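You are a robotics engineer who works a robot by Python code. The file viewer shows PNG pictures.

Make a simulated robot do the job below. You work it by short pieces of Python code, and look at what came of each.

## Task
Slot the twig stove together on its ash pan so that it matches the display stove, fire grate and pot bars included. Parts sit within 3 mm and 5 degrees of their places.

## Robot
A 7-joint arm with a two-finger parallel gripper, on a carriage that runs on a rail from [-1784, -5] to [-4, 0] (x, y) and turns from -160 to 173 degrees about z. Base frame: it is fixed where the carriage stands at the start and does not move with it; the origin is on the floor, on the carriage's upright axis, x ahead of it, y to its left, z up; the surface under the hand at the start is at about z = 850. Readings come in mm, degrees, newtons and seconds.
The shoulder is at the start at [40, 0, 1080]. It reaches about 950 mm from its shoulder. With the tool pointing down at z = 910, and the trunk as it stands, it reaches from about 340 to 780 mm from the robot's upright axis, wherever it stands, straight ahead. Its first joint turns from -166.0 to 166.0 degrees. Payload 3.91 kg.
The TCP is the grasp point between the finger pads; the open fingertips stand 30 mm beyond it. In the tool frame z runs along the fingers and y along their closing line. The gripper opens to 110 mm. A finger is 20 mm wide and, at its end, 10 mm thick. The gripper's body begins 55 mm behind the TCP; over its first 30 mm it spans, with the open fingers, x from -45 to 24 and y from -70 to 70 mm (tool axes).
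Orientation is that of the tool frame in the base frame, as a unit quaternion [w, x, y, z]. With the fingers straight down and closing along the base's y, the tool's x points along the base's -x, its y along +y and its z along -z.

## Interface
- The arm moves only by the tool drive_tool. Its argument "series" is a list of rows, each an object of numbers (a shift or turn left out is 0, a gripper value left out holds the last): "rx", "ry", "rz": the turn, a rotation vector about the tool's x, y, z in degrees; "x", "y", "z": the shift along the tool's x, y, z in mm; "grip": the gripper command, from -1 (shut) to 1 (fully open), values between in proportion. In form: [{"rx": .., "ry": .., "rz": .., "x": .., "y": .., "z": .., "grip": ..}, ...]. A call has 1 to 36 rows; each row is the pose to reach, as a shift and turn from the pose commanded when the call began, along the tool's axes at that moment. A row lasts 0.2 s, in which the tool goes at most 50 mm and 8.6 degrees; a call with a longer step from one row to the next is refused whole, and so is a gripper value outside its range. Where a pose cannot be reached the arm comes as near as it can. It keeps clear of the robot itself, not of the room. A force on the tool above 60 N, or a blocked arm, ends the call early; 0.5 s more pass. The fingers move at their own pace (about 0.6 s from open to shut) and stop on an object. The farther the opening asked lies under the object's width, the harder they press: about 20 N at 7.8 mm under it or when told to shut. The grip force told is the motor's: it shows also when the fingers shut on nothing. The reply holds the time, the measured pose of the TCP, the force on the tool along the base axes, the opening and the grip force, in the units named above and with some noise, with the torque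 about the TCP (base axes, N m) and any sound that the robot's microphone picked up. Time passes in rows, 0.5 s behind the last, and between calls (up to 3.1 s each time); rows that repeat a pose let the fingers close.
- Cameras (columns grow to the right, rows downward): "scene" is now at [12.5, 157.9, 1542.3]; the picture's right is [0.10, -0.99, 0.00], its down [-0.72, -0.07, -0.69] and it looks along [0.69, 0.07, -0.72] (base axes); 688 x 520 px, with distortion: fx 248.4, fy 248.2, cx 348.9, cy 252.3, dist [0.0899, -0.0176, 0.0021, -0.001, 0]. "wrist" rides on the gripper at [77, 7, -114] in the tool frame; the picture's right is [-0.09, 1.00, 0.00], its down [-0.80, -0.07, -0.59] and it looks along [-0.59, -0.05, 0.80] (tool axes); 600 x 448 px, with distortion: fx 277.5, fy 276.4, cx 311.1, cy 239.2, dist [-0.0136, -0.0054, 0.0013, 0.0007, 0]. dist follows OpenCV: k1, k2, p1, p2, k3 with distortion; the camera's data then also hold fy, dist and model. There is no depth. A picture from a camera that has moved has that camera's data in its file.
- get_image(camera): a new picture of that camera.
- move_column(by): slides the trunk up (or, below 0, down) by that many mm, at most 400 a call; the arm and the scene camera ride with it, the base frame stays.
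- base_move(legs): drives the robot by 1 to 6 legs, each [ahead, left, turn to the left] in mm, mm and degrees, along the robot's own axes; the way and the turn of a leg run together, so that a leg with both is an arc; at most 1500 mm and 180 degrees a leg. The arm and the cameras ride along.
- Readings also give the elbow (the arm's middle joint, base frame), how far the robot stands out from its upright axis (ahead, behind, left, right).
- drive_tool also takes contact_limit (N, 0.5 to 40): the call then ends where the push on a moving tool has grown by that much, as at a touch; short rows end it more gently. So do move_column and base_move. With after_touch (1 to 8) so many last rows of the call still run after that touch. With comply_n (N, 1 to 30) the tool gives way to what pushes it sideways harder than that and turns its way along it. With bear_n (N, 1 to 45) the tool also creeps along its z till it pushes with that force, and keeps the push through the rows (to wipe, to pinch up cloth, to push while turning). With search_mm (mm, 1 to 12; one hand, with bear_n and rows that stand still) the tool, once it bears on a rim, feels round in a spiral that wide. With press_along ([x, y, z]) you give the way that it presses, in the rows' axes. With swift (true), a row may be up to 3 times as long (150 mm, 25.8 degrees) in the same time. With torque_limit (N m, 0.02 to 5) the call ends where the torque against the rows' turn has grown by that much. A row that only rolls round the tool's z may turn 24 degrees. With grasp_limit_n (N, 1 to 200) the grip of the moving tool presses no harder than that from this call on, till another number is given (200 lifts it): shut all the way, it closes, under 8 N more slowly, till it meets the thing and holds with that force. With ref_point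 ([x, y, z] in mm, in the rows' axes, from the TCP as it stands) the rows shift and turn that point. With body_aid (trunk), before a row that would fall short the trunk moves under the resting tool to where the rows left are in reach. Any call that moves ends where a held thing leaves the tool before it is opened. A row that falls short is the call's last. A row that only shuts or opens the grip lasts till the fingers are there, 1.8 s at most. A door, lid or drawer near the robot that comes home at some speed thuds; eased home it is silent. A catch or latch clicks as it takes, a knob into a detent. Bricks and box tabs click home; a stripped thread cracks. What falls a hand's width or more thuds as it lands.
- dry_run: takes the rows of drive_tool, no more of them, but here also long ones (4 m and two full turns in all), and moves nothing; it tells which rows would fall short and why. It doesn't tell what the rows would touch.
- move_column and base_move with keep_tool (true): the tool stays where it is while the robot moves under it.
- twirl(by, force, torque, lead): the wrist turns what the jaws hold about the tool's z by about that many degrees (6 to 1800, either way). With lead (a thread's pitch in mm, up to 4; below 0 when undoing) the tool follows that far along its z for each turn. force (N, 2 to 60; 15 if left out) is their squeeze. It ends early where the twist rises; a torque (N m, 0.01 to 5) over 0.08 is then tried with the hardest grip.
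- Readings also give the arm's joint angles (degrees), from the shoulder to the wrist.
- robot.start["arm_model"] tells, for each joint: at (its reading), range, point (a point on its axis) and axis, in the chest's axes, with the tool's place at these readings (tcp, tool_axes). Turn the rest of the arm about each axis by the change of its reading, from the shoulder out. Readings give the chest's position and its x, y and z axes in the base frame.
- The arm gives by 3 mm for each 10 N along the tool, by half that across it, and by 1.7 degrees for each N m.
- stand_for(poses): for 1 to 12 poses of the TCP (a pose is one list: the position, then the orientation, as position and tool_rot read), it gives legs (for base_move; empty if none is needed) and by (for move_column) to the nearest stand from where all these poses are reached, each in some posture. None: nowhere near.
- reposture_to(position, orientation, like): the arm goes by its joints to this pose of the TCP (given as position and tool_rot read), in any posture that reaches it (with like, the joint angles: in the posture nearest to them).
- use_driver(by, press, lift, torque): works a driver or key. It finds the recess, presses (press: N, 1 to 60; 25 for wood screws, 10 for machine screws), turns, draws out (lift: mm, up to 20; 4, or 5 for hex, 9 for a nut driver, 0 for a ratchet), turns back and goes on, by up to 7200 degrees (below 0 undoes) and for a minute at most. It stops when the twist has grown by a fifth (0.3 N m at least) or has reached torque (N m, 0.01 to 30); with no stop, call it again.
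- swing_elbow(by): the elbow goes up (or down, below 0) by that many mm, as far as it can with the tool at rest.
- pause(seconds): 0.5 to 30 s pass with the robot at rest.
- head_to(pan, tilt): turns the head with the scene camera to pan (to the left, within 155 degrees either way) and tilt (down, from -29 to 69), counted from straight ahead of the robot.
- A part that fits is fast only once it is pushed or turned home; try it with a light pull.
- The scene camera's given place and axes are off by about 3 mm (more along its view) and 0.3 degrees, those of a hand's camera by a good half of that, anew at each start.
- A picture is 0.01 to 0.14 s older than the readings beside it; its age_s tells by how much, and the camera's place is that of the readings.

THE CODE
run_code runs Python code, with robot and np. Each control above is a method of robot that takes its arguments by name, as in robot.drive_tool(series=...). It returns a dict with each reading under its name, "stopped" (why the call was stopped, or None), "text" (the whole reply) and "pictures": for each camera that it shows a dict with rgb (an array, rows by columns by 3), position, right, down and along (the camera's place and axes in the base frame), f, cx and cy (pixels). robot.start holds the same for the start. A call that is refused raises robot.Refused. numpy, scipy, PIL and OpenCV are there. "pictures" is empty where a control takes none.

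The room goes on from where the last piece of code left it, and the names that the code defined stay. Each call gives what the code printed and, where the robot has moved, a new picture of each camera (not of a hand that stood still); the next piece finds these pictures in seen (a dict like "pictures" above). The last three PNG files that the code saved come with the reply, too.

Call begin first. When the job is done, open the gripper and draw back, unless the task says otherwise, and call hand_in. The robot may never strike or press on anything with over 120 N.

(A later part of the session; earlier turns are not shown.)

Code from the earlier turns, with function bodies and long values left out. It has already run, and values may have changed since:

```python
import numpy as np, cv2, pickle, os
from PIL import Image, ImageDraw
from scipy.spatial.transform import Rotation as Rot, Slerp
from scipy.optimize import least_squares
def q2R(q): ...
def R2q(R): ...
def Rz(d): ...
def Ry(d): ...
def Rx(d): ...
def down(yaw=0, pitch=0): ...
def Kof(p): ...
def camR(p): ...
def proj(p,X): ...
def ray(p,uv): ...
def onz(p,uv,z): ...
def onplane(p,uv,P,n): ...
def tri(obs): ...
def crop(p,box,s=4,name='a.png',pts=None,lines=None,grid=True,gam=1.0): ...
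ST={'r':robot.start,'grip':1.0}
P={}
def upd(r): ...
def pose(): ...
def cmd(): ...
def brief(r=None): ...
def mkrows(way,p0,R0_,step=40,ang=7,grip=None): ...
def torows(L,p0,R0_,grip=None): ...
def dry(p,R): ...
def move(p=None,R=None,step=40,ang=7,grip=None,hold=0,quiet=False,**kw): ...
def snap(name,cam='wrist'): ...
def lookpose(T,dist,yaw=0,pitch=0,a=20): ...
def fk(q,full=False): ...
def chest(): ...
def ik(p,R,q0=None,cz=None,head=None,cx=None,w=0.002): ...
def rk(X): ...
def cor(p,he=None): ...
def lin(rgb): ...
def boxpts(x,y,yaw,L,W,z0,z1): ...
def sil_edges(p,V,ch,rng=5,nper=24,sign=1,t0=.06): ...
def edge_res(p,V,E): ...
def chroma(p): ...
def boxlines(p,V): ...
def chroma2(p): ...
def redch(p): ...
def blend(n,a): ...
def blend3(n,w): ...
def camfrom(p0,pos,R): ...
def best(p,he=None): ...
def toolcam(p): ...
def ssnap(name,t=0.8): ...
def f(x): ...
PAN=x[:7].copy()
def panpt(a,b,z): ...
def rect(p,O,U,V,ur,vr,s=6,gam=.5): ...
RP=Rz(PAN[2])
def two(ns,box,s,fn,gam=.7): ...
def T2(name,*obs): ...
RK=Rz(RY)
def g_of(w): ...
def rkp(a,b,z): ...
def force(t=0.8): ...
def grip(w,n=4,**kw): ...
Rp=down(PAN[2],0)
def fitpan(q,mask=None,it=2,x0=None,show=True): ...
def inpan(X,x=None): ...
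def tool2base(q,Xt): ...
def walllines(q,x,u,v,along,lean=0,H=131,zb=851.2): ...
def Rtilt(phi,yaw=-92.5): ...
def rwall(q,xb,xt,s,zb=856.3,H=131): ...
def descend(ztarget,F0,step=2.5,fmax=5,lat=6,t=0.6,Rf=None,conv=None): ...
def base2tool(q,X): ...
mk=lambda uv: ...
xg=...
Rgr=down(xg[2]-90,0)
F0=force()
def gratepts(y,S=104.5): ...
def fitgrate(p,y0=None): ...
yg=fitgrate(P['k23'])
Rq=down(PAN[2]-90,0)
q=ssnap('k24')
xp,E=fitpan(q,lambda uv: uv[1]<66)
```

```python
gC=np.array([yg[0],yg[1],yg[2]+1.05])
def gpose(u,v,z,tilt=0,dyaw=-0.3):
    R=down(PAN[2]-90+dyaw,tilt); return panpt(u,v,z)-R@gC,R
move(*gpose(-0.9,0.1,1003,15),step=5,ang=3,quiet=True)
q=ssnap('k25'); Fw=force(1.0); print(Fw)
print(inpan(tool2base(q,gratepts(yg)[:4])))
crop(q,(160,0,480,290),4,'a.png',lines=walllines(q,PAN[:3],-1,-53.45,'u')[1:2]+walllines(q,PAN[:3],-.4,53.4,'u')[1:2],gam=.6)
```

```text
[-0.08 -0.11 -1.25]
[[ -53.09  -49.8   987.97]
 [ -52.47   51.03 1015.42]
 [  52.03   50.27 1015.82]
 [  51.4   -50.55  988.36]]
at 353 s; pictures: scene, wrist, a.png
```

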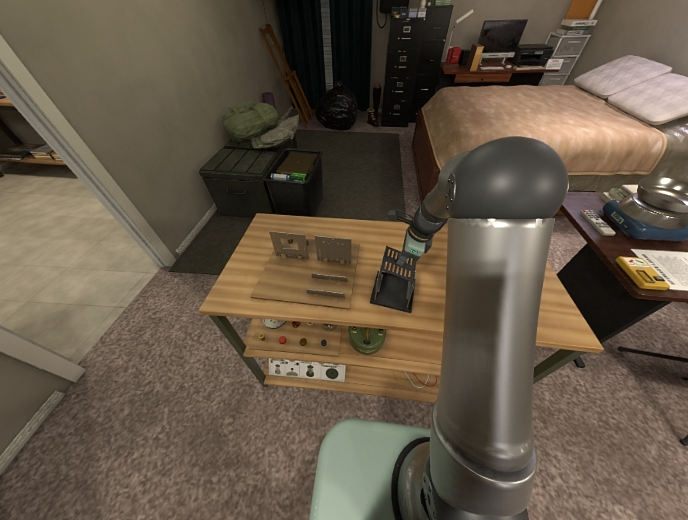

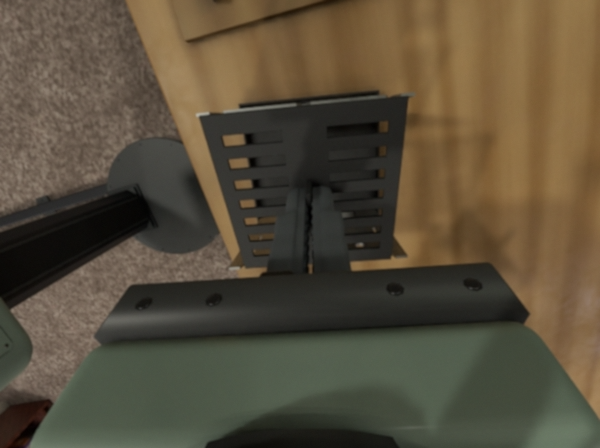

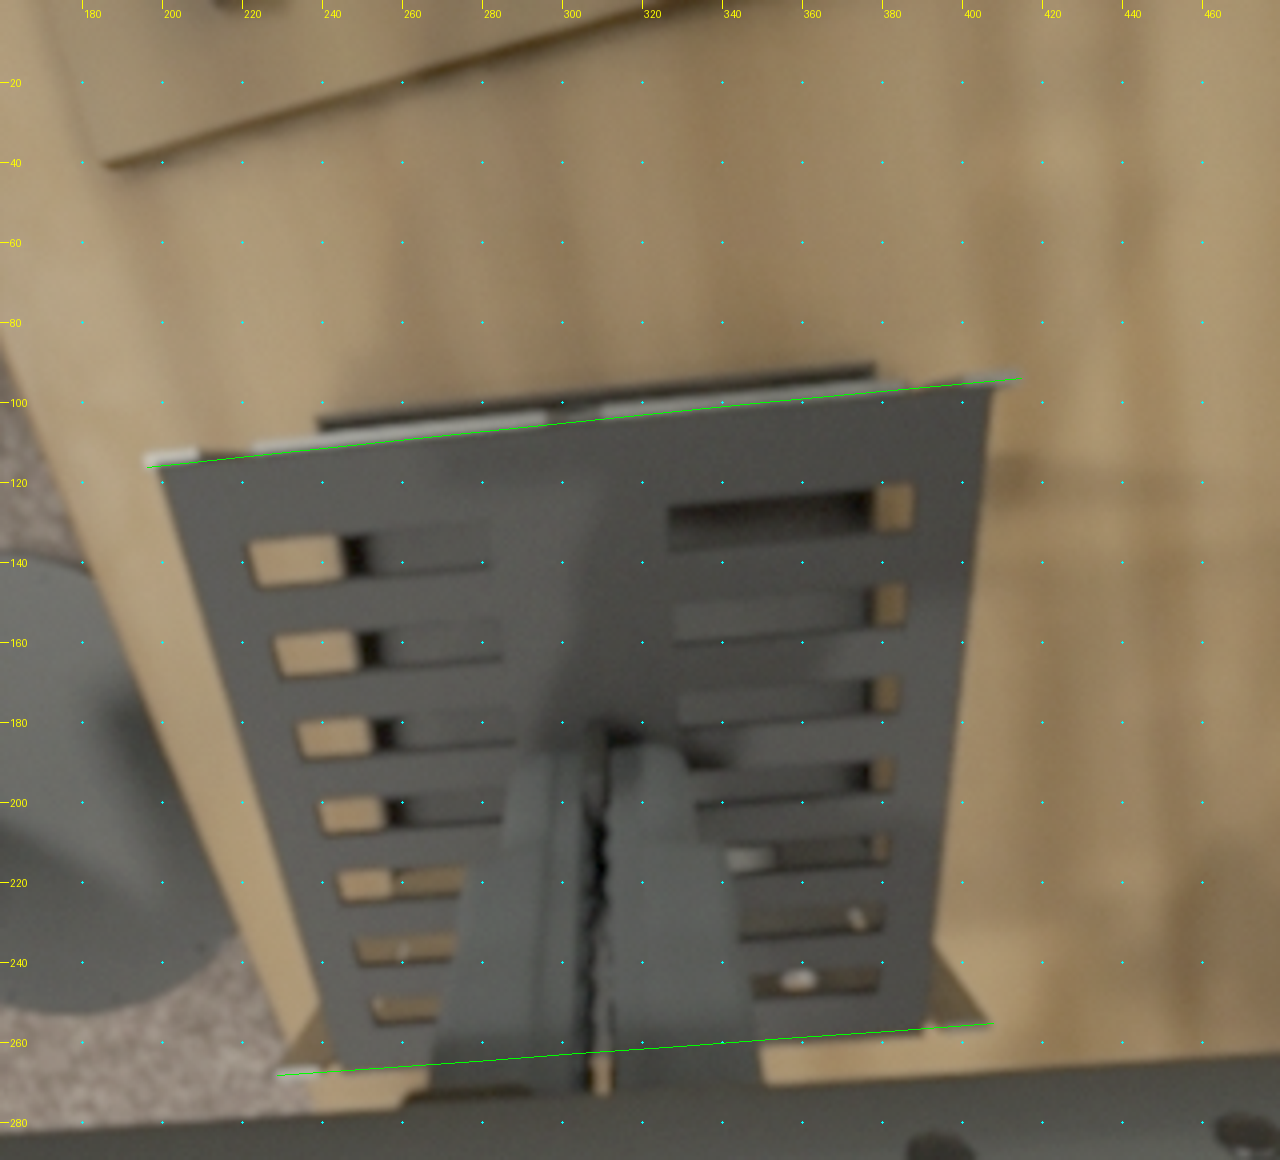

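```python
def gstep(u,v,z,tilt,dyaw=-0.3,fmax=1.3):
    move(*gpose(u,v,z,tilt,dyaw),step=3,ang=2,quiet=True); F=(force(.7)-Fw)@RP; T=np.array(ST['r']['torque'])@RP
    print(z,tilt,'F',F,'T',T,'z',pose()[0][2]); return F[2]<fmax and abs(F[1])<1.5
ok=True
for z in list(np.arange(1000,962,-3.0)):
    ok=gstep(-0.9,0.5,z,15)
    if not ok: break
q=ssnap('k26')
crop(q,(140,0,480,290),4,'a.png',gam=.6)
```

```text
1000.0 15 F [-0.12  0.29 -0.16] T [-0.    0.02  0.02] z 1034.7
997.0 15 F [ 0.04  0.24 -0.09] T [ 0.   -0.02  0.05] z 1030.4
994.0 15 F [ 0.14  0.15 -0.56] T [-0.01  0.01  0.03] z 1029.1
991.0 15 F [ 0.01  0.08 -0.16] T [-0.01 -0.02  0.  ] z 1025.2
988.0 15 F [-0.02  0.03 -0.09] T [-0.    0.02  0.  ] z 1022.6
985.0 15 F [-0.24 -0.04 -0.27] T [-0.   -0.03 -0.01] z 1018.1
982.0 15 F [-0.04  0.04  0.04] T [-0.03 -0.02  0.  ] z 1015.5
979.0 15 F [ 0.07  0.16 -0.38] T [-0.03 -0.02 -0.01] z 1012.7
976.0 15 F [-0.11 -0.19 -0.32] T [-0.04  0.03  0.01] z 1011.4
973.0 15 F [ 0.22 -0.29  0.  ] T [0.   0.   0.01] z 1007.4
970.0 15 F [-0.13 -0.12  0.3 ] T [-0.01 -0.02  0.02] z 1004.6
967.0 15 F [0.26 0.13 0.34] T [0.01 0.   0.  ] z 1001.0
964.0 15 F [-0.17 -0.2  -0.33] T [-0.01 -0.02  0.02] z 998.0
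at 370 s; pictures: scene, wrist, a.png
```

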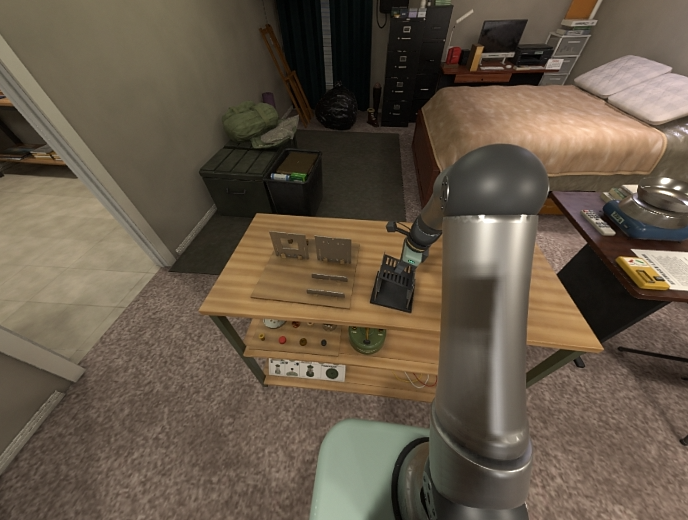

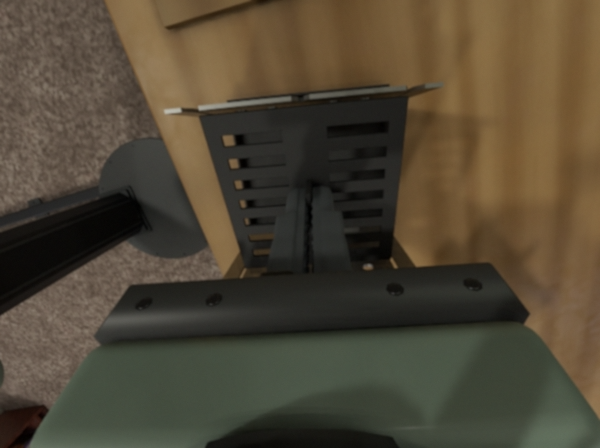

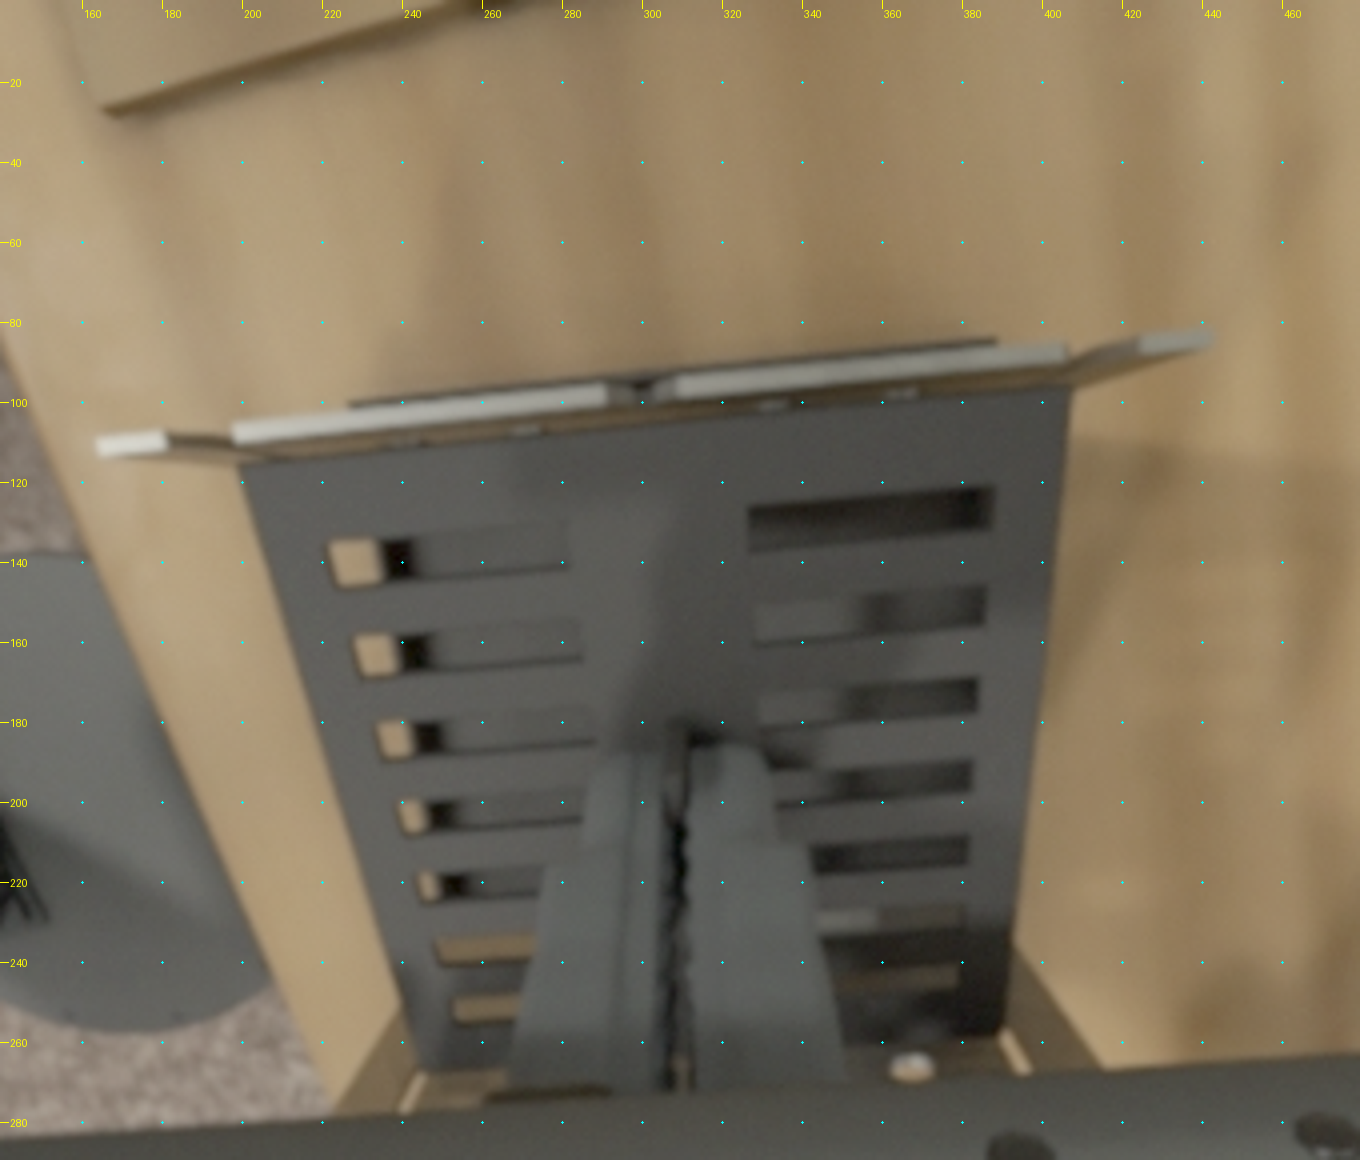

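```python
for z,t in [(950,15),(935,15),(925,12),(916,8),(908,4),(902,0),(896,0)]:
    ok=gstep(-0.9,0.6,z,t)
    if not ok: break
q=ssnap('k27')
print(inpan(tool2base(q,gratepts(yg)[:4])))
crop(q,(60,0,540,290),2.8,'a.png',gam=.6)
```

```text
950 15 F [ 0.02  0.3  -0.26] T [ 0.   -0.01 -0.01] z 984.8
935 15 F [ 0.28  0.15 -0.25] T [-0.03  0.    0.01] z 971.2
925 12 F [ 0.12  0.2  -0.02] T [ 0.02  0.02 -0.01] z 959.0
916 8 F [ 0.19 -0.13 -0.25] T [ 0.   -0.01 -0.03] z 951.1
908 4 F [0.34 0.17 0.15] T [0.02 0.04 0.  ] z 943.1
902 0 F [ 0.02  0.2  -0.04] T [0.01 0.01 0.05] z 936.4
896 0 F [ 0.23  0.22 -0.23] T [-0.01  0.01  0.02] z 932.2
[[-53.47 -51.41 894.68]
 [-52.68  53.09 895.1 ]
 [ 51.81  52.3  895.04]
 [ 51.03 -52.19 894.62]]
at 384 s; pictures: scene, wrist, a.png
```

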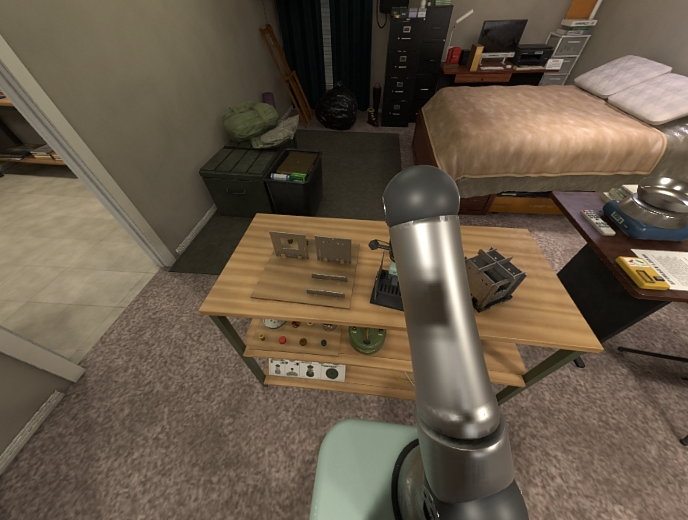

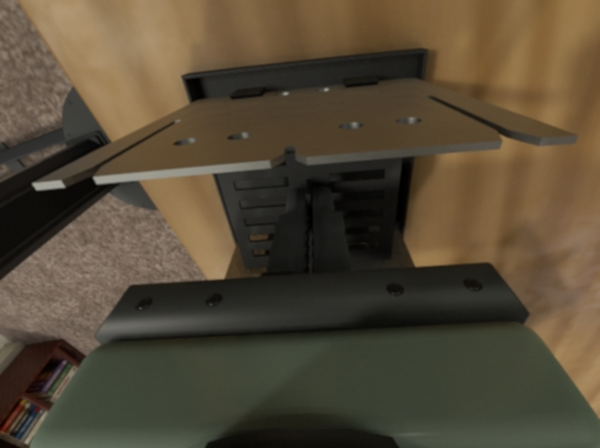

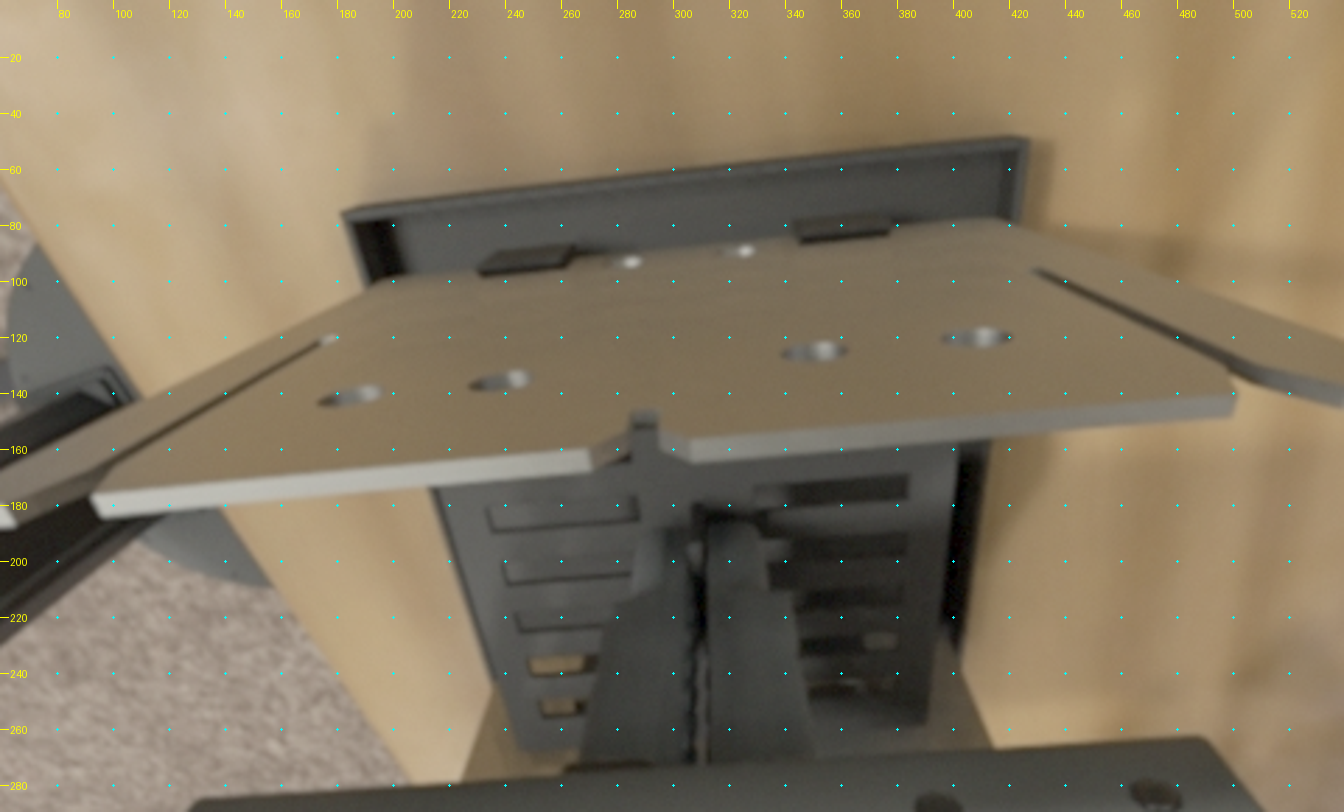

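```python
print('pan corners',inpan(onz(q,[(181.7,75.7),(427.5,48.3)],862.15)))
for z_ in (980.5,982): print('mouth',inpan(onz(q,[(93.5,180.3),(500.5,144.3),(270,163.5),(307,160.5)],z_)).T[:2])
print('slot ends',inpan(onz(q,[(176.7,120.7),(431,96.5)],916.5)))
n_=RP[:,1]
print('right wall edges',inpan(onplane(q,[(235.5,242),(224,277),(403,238),(415,266)],panpt(0,-53,0),n_)))
```

```text
pan corners [[-69.18  69.29 862.15]
 [ 70.28  69.37 862.15]]
mouth [[-51.24  49.78  -5.16   3.94]
 [ 55.71  55.39  55.62  55.52]]
mouth [[-49.9   48.81  -4.87   4.02]
 [ 56.26  55.95  56.17  56.08]]
slot ends [[-55.11  55.61 916.5 ]
 [ 55.62  54.93 916.5 ]]
right wall edges [[-68.91 -53.   861.18]
 [-67.89 -53.   903.01]
 [ 66.09 -53.   872.57]
 [ 65.69 -53.   904.95]]
at 384 s; pictures: none, as the robot has not moved
```

```python
for z in [892,889,887.5,886.5,885.5,884.5,883.5,882.5,881.5,880.5]:
    ok=gstep(-0.4,0.9,z,0,fmax=1.4)
    if not ok: break
```

```text
892 0 F [0.06 0.14 0.13] T [ 0.02  0.02 -0.02] z 927.8
889 0 F [-0.09  0.03 -0.18] T [-0.02  0.02  0.01] z 923.3
887.5 0 F [-0.35  0.03 -0.05] T [-0.01 -0.01 -0.02] z 923.0
886.5 0 F [-0.35  0.04 -0.08] T [ 0.01 -0.03 -0.02] z 922.1
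885.5 0 F [ 0.05  0.05 -0.49] T [-0.02  0.03  0.01] z 921.0
884.5 0 F [-0.19  0.16  0.59] T [ 0.05 -0.04  0.03] z 920.7
883.5 0 F [-0.12 -0.79  4.04] T [ 0.11 -0.04  0.02] z 920.5
at 392 s; pictures: scene, wrist
```

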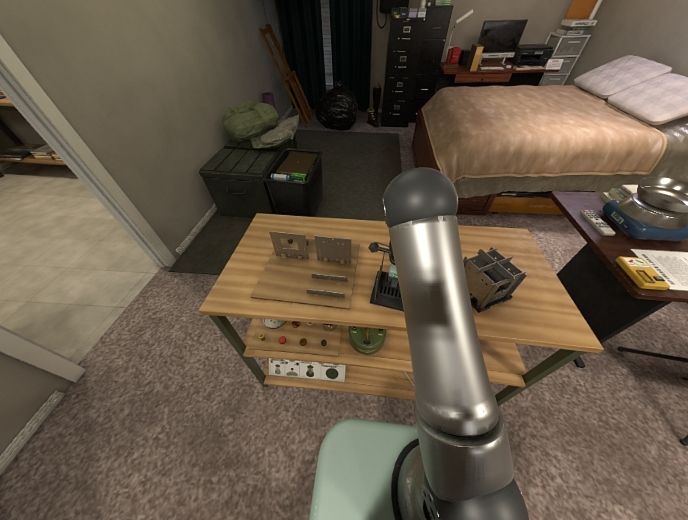

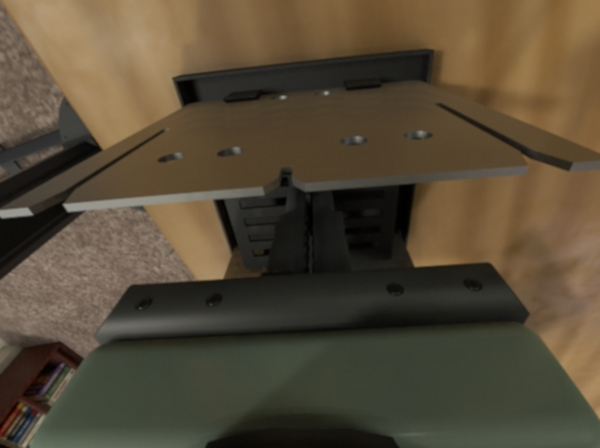

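```python
gstep(-0.4,0.9,884.2,0)
grip(8,quiet=True); grip(22,quiet=True); print(force())
move(*gpose(-0.4,0.9,1020,0),step=12,quiet=True)
move(panpt(0,-7,1065),Rp,grip=1,quiet=True)
q=ssnap('k28')
crop(q,(190,20,440,260),5,'a.png',gam=.55)
```

```text
884.2 0 F [-0.07 -0.33  1.75] T [ 0.08 -0.05  0.04] z 920.5
[-0.2   0.18 -0.15]
at 403 s; pictures: scene, wrist, a.png
```

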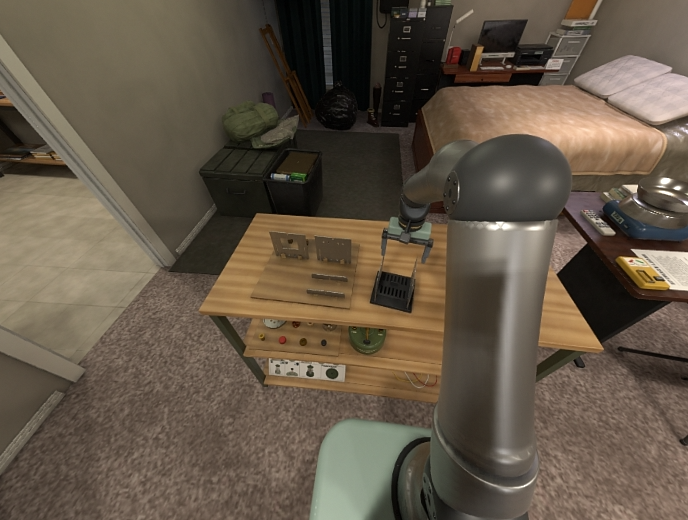

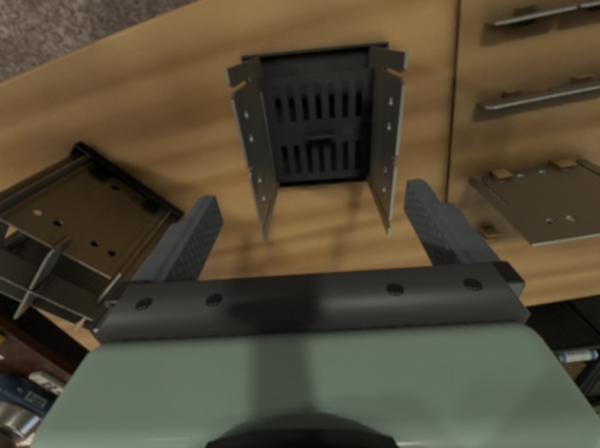

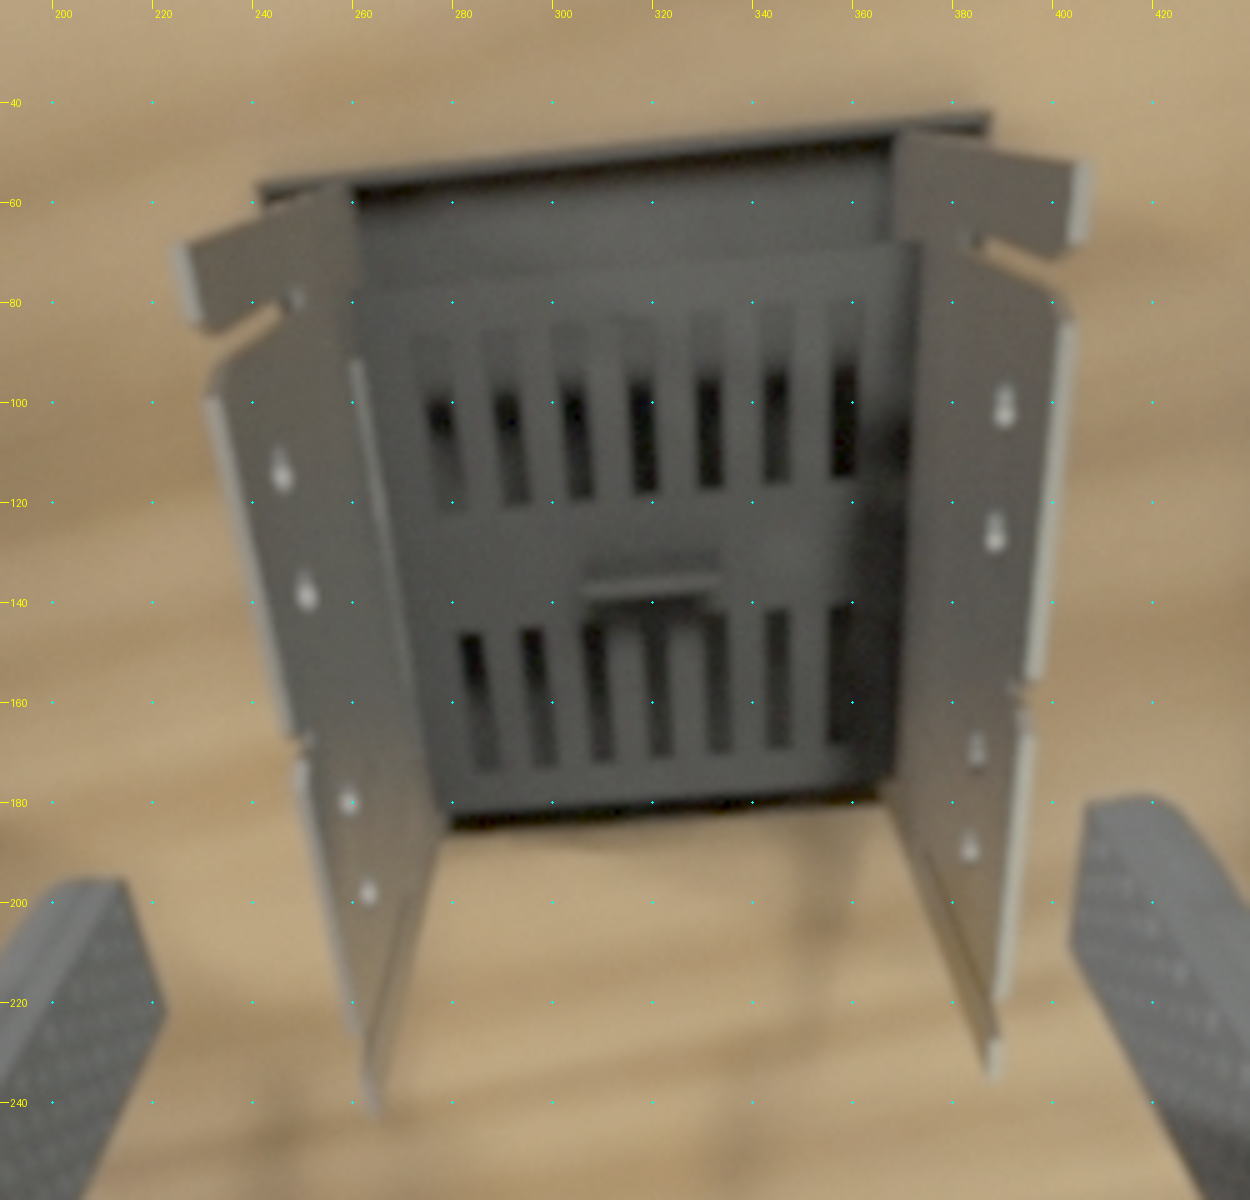

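```python
print('tab',inpan(onz(q,[(305.5,138),(333.5,135.7)],907.5)))
print('grate slots',inpan(onz(q,[(279.5,122.3),(358.5,115.3),(283.5,146.3),(357.7,140.7)],885.5)))
pp=panpt(135,7,1030); RR=down(PAN[2]+180,-12); print(pp,dry(pp,RR),ik(pp,RR,q0=[0,60,0,50,0,80,-165]))
move(panpt(60,0,1075),down(60,0),quiet=True)
pp=panpt(110,-60,1045); RR=down(PAN[2]+150,-10); print(dry(pp,RR))
move(panpt(90,-30,1075),down(PAN[2]+150,0),quiet=True); move(pp,RR); print(ST['r']['joint angles'])
q=ssnap('k29')
crop(q,(160,0,480,290),4,'a.png',gam=.55)
```

```text
tab [[ -0.04 -11.69 907.5 ]
 [  0.1   15.15 907.5 ]]
grate slots [[-11.52 -37.2  885.5 ]
 [-11.38  41.79 885.5 ]
 [ 12.84 -36.65 885.5 ]
 [ 13.66  41.28 885.5 ]]
[ 685.42   31.89 1030.  ] every row is in reach (array([  -1.08,   56.2 ,    2.21,   53.95,    0.75,   81.59, -167.73]), 0.0, array([ 376.79,    7.63, 1318.87]), array([ 727.39,   24.54, 1230.52]))
every row is in reach
t 409.5 pos [ 649.8  -30.3 1044.2] rpy [ -0.25 -10.09 140.24] F [-0.5, -0.7, -0.6] T [0.0, -0.02, 0.02] w 110.0 gf 0.1 stop None
[20.9, 49.4, 29.0, 70.3, -15.7, 72.7, -133.9]
at 410 s; pictures: scene, wrist, a.png
```

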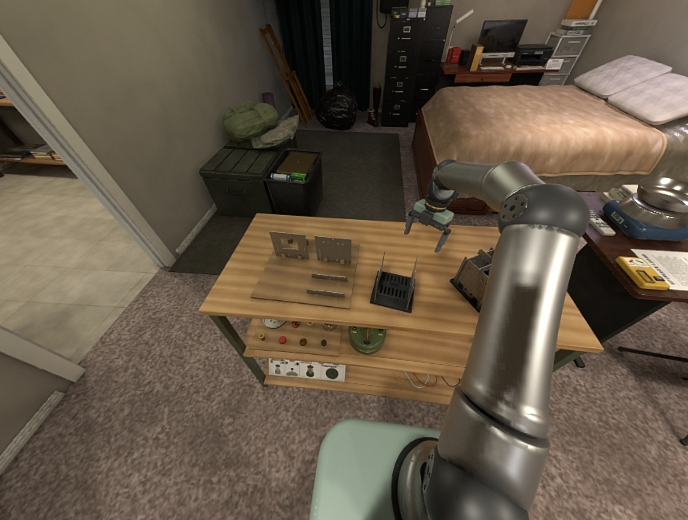

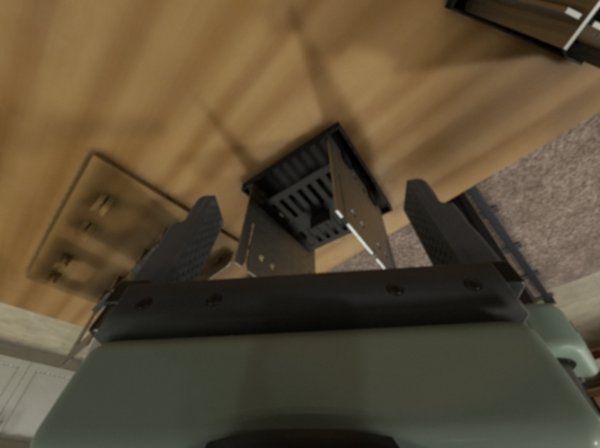

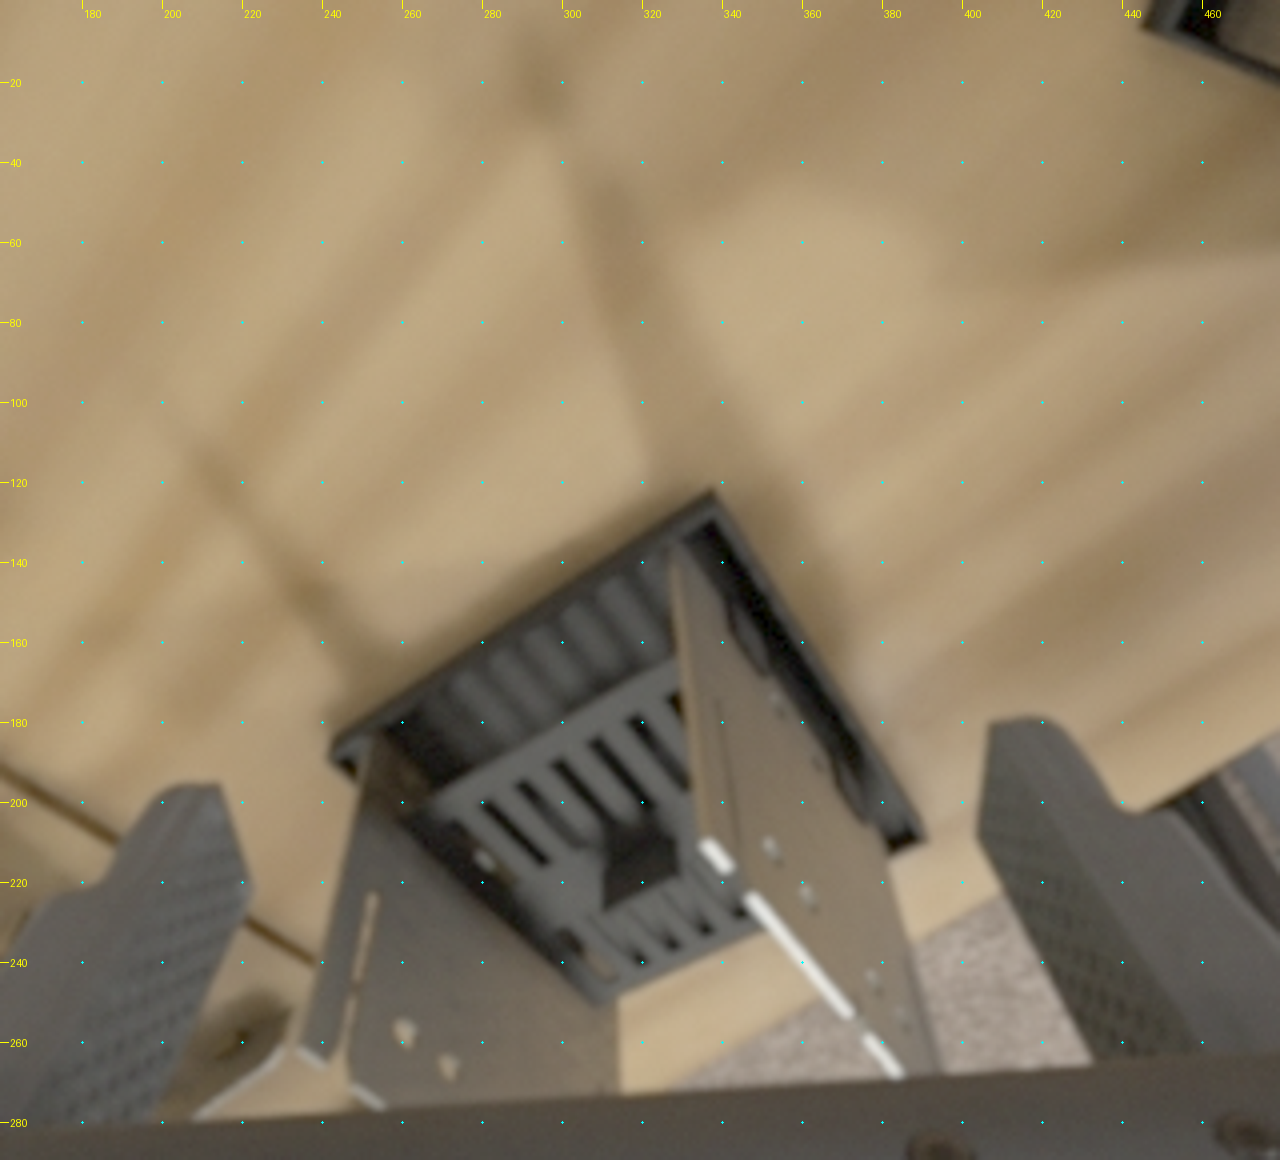

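```python
move(panpt(60,0,1085),down(60,0),grip=g_of(34),quiet=True)
move(rkp(620,250,1075),down(-30,0),quiet=True)
Rg=down(-92.5,0)
move(rkp(652.3,308.4,1035),Rg); q=ssnap('k30')
crop(q,(200,20,420,290),4,'a.png',lines=rwall(q,652.2,652.2,308.4)[1:2],gam=.7)
```

```text
t 418.3 pos [ 666.3  278.8 1033.3] rpy [ -0.16  -0.   -92.59] F [0.0, -0.4, -0.2] T [0.01, 0.05, 0.0] w 34.0 gf 0.1 stop None
at 419 s; pictures: scene, wrist, a.png
```

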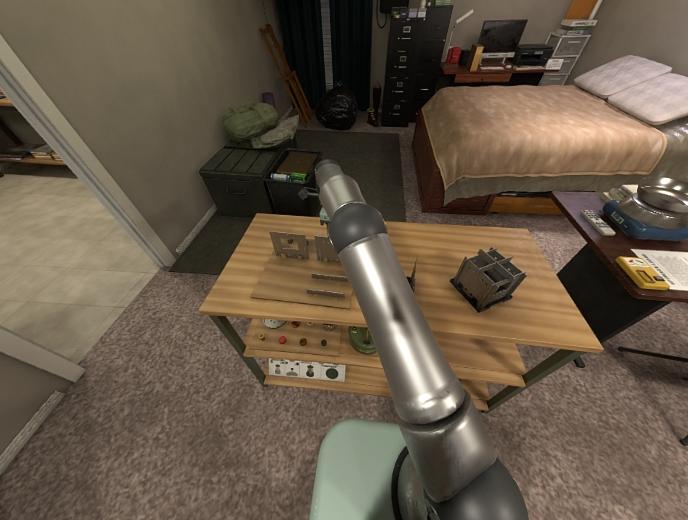

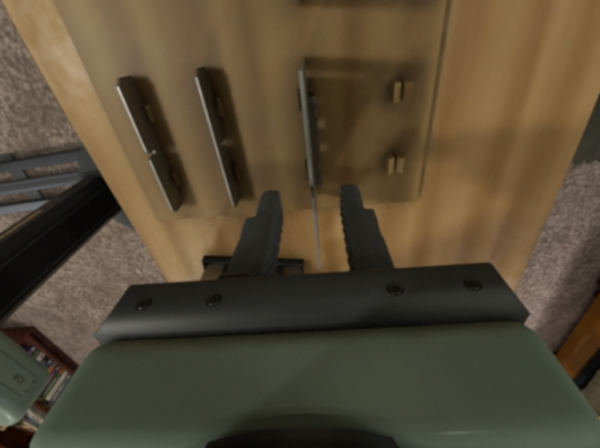

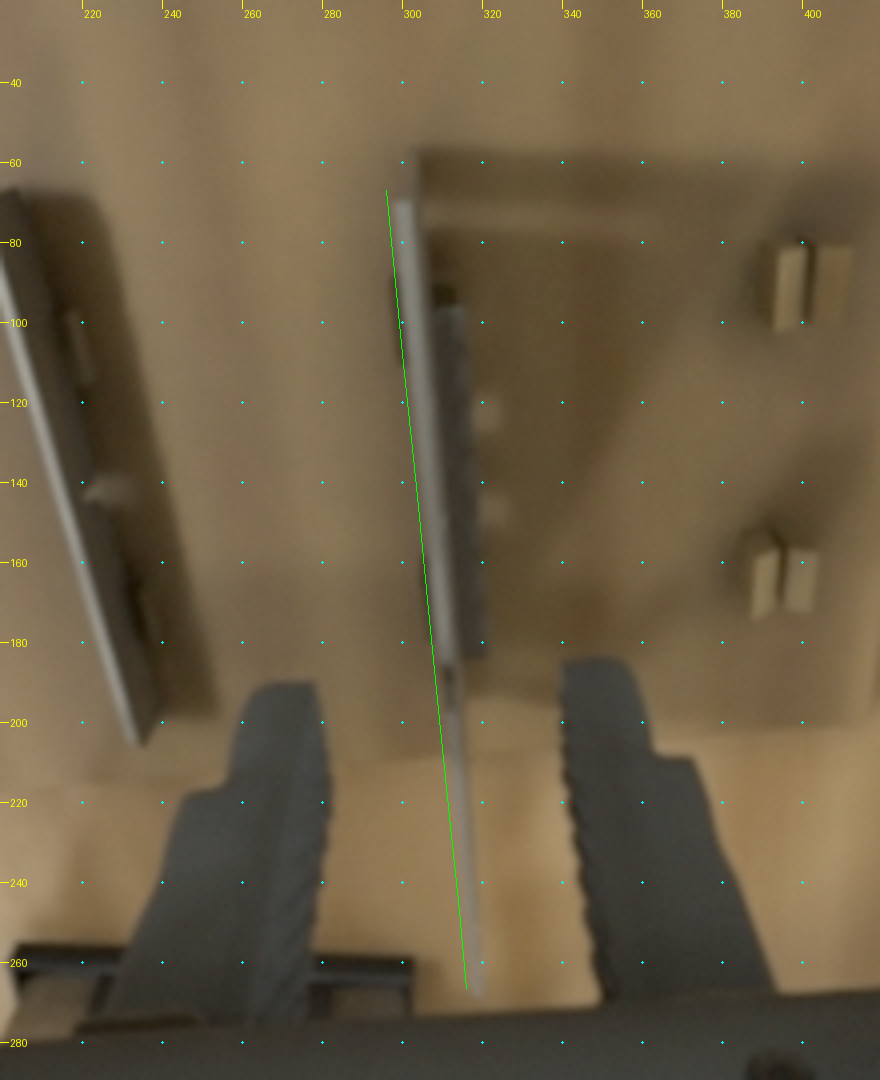

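```python
for z_ in (987.3,988.3): print(z_,rk(onz(q,[(300.2,69.5),(311.3,185.3),(312.6,197),(319,268.5)],z_)).T[:2])
move(rkp(652.8,307.5,982),Rg,step=12,quiet=True); F0=force()
grip(12,quiet=True); move(rkp(652.1,307.5,982),Rg,quiet=True); grip(0); print((force()-F0)@RK)
qb=ssnap('k31')
for dz in (3,12,32):
    move(rkp(652.1,307.5,982+dz),Rg,step=4,quiet=True); print(dz,(force()-F0)@RK,np.array(ST['r']['torque'])@RK,ST['r']['gripper_width'],rk(pose()[0]))
qc=ssnap('k32')
Image.fromarray(np.hstack([np.array(crop(q_,(270,40,350,240),6,None,gam=.7)) for q_ in (qb,qc)])).save('a.png')
```

```text
987.3 [[654.13 654.28 654.42 654.23]
 [374.17 310.59 302.26 239.33]]
988.3 [[654.17 654.32 654.46 654.27]
 [374.24 311.06 302.78 240.24]]
t 424.4 pos [665.2 277.8 981.6] rpy [ -0.08   0.08 -92.43] F [0.6, 0.2, 0.1] T [0.0, -0.03, 0.03] w 1.7 gf 19.6 stop None
   > mean force: [0.0, 0.04, 0.27]
[-0.04  0.42  0.32]
3 [-0.15  0.18 -2.5 ] [ 0.01 -0.04  0.  ] 1.7 [651.34 306.8  982.1 ]
12 [-0.49  0.46 -2.37] [-0.    0.06  0.02] 1.7 [652.96 306.37 993.  ]
32 [-0.21  0.49 -2.37] [ 0.02  0.02 -0.01] 1.7 [ 652.51  307.35 1013.4 ]
at 432 s; pictures: scene, wrist, a.png
```

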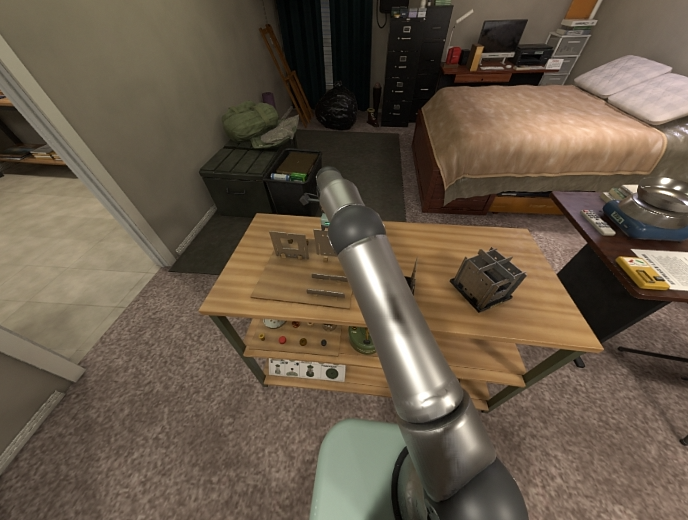

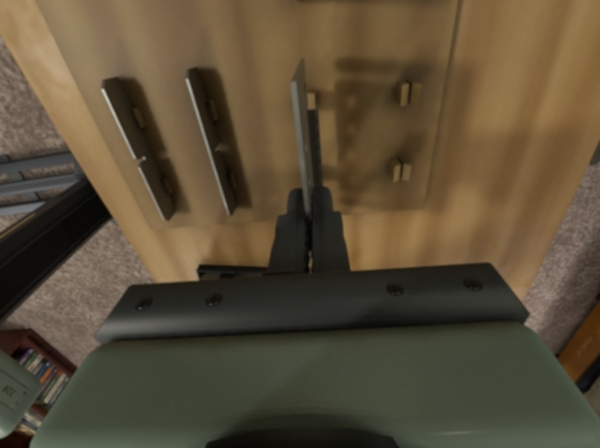

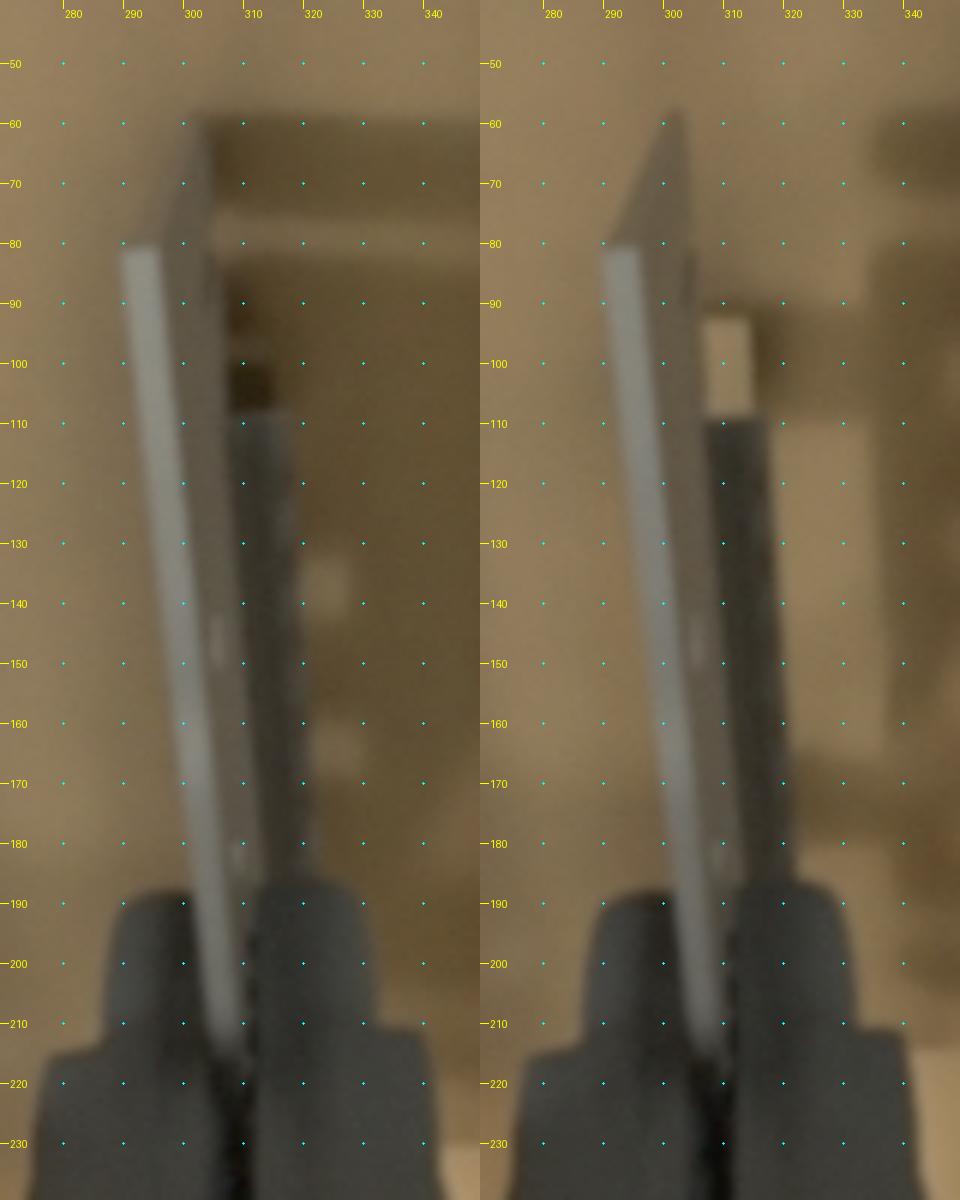

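```python
tc=toolcam(P['k32']); print(onplane(tc,[(293,80.7),(307,214)],[0,0,-5.5],[0,0,1]),onplane(tc,[(302.2,57.5)],[0,0,122],[0,0,1]))
move(rkp(645,300,1150),Rg,step=20,quiet=True)
move(rkp(600,200,1150),down(-10,0),step=20,ang=5,quiet=True)
Rb=down(PAN[2]+90-0.3,0)
move(panpt(54.3,0.3,1150),Rb,step=20,ang=5,quiet=True)
move(panpt(54.3,0.3,1118),Rb,step=10); print(ST['r']['joint angles'])
q=ssnap('k33')
crop(q,(230,20,450,220),6,'a.png',gam=.6)
```

```text
[[66.68  0.53 -5.5 ]
 [12.89  0.22 -5.5 ]] [[ 67.33   0.62 122.  ]]
t 442.9 pos [ 605.3   38.3 1117.1] rpy [ 0.   0.  79.7] F [-0.7, 0.6, -2.2] T [0.03, 0.0, -0.02] w 1.7 gf 19.7 stop None
[4.1, 31.3, 11.5, 85.1, -6.5, 64.4, -71.0]
at 444 s; pictures: scene, wrist, a.png
```

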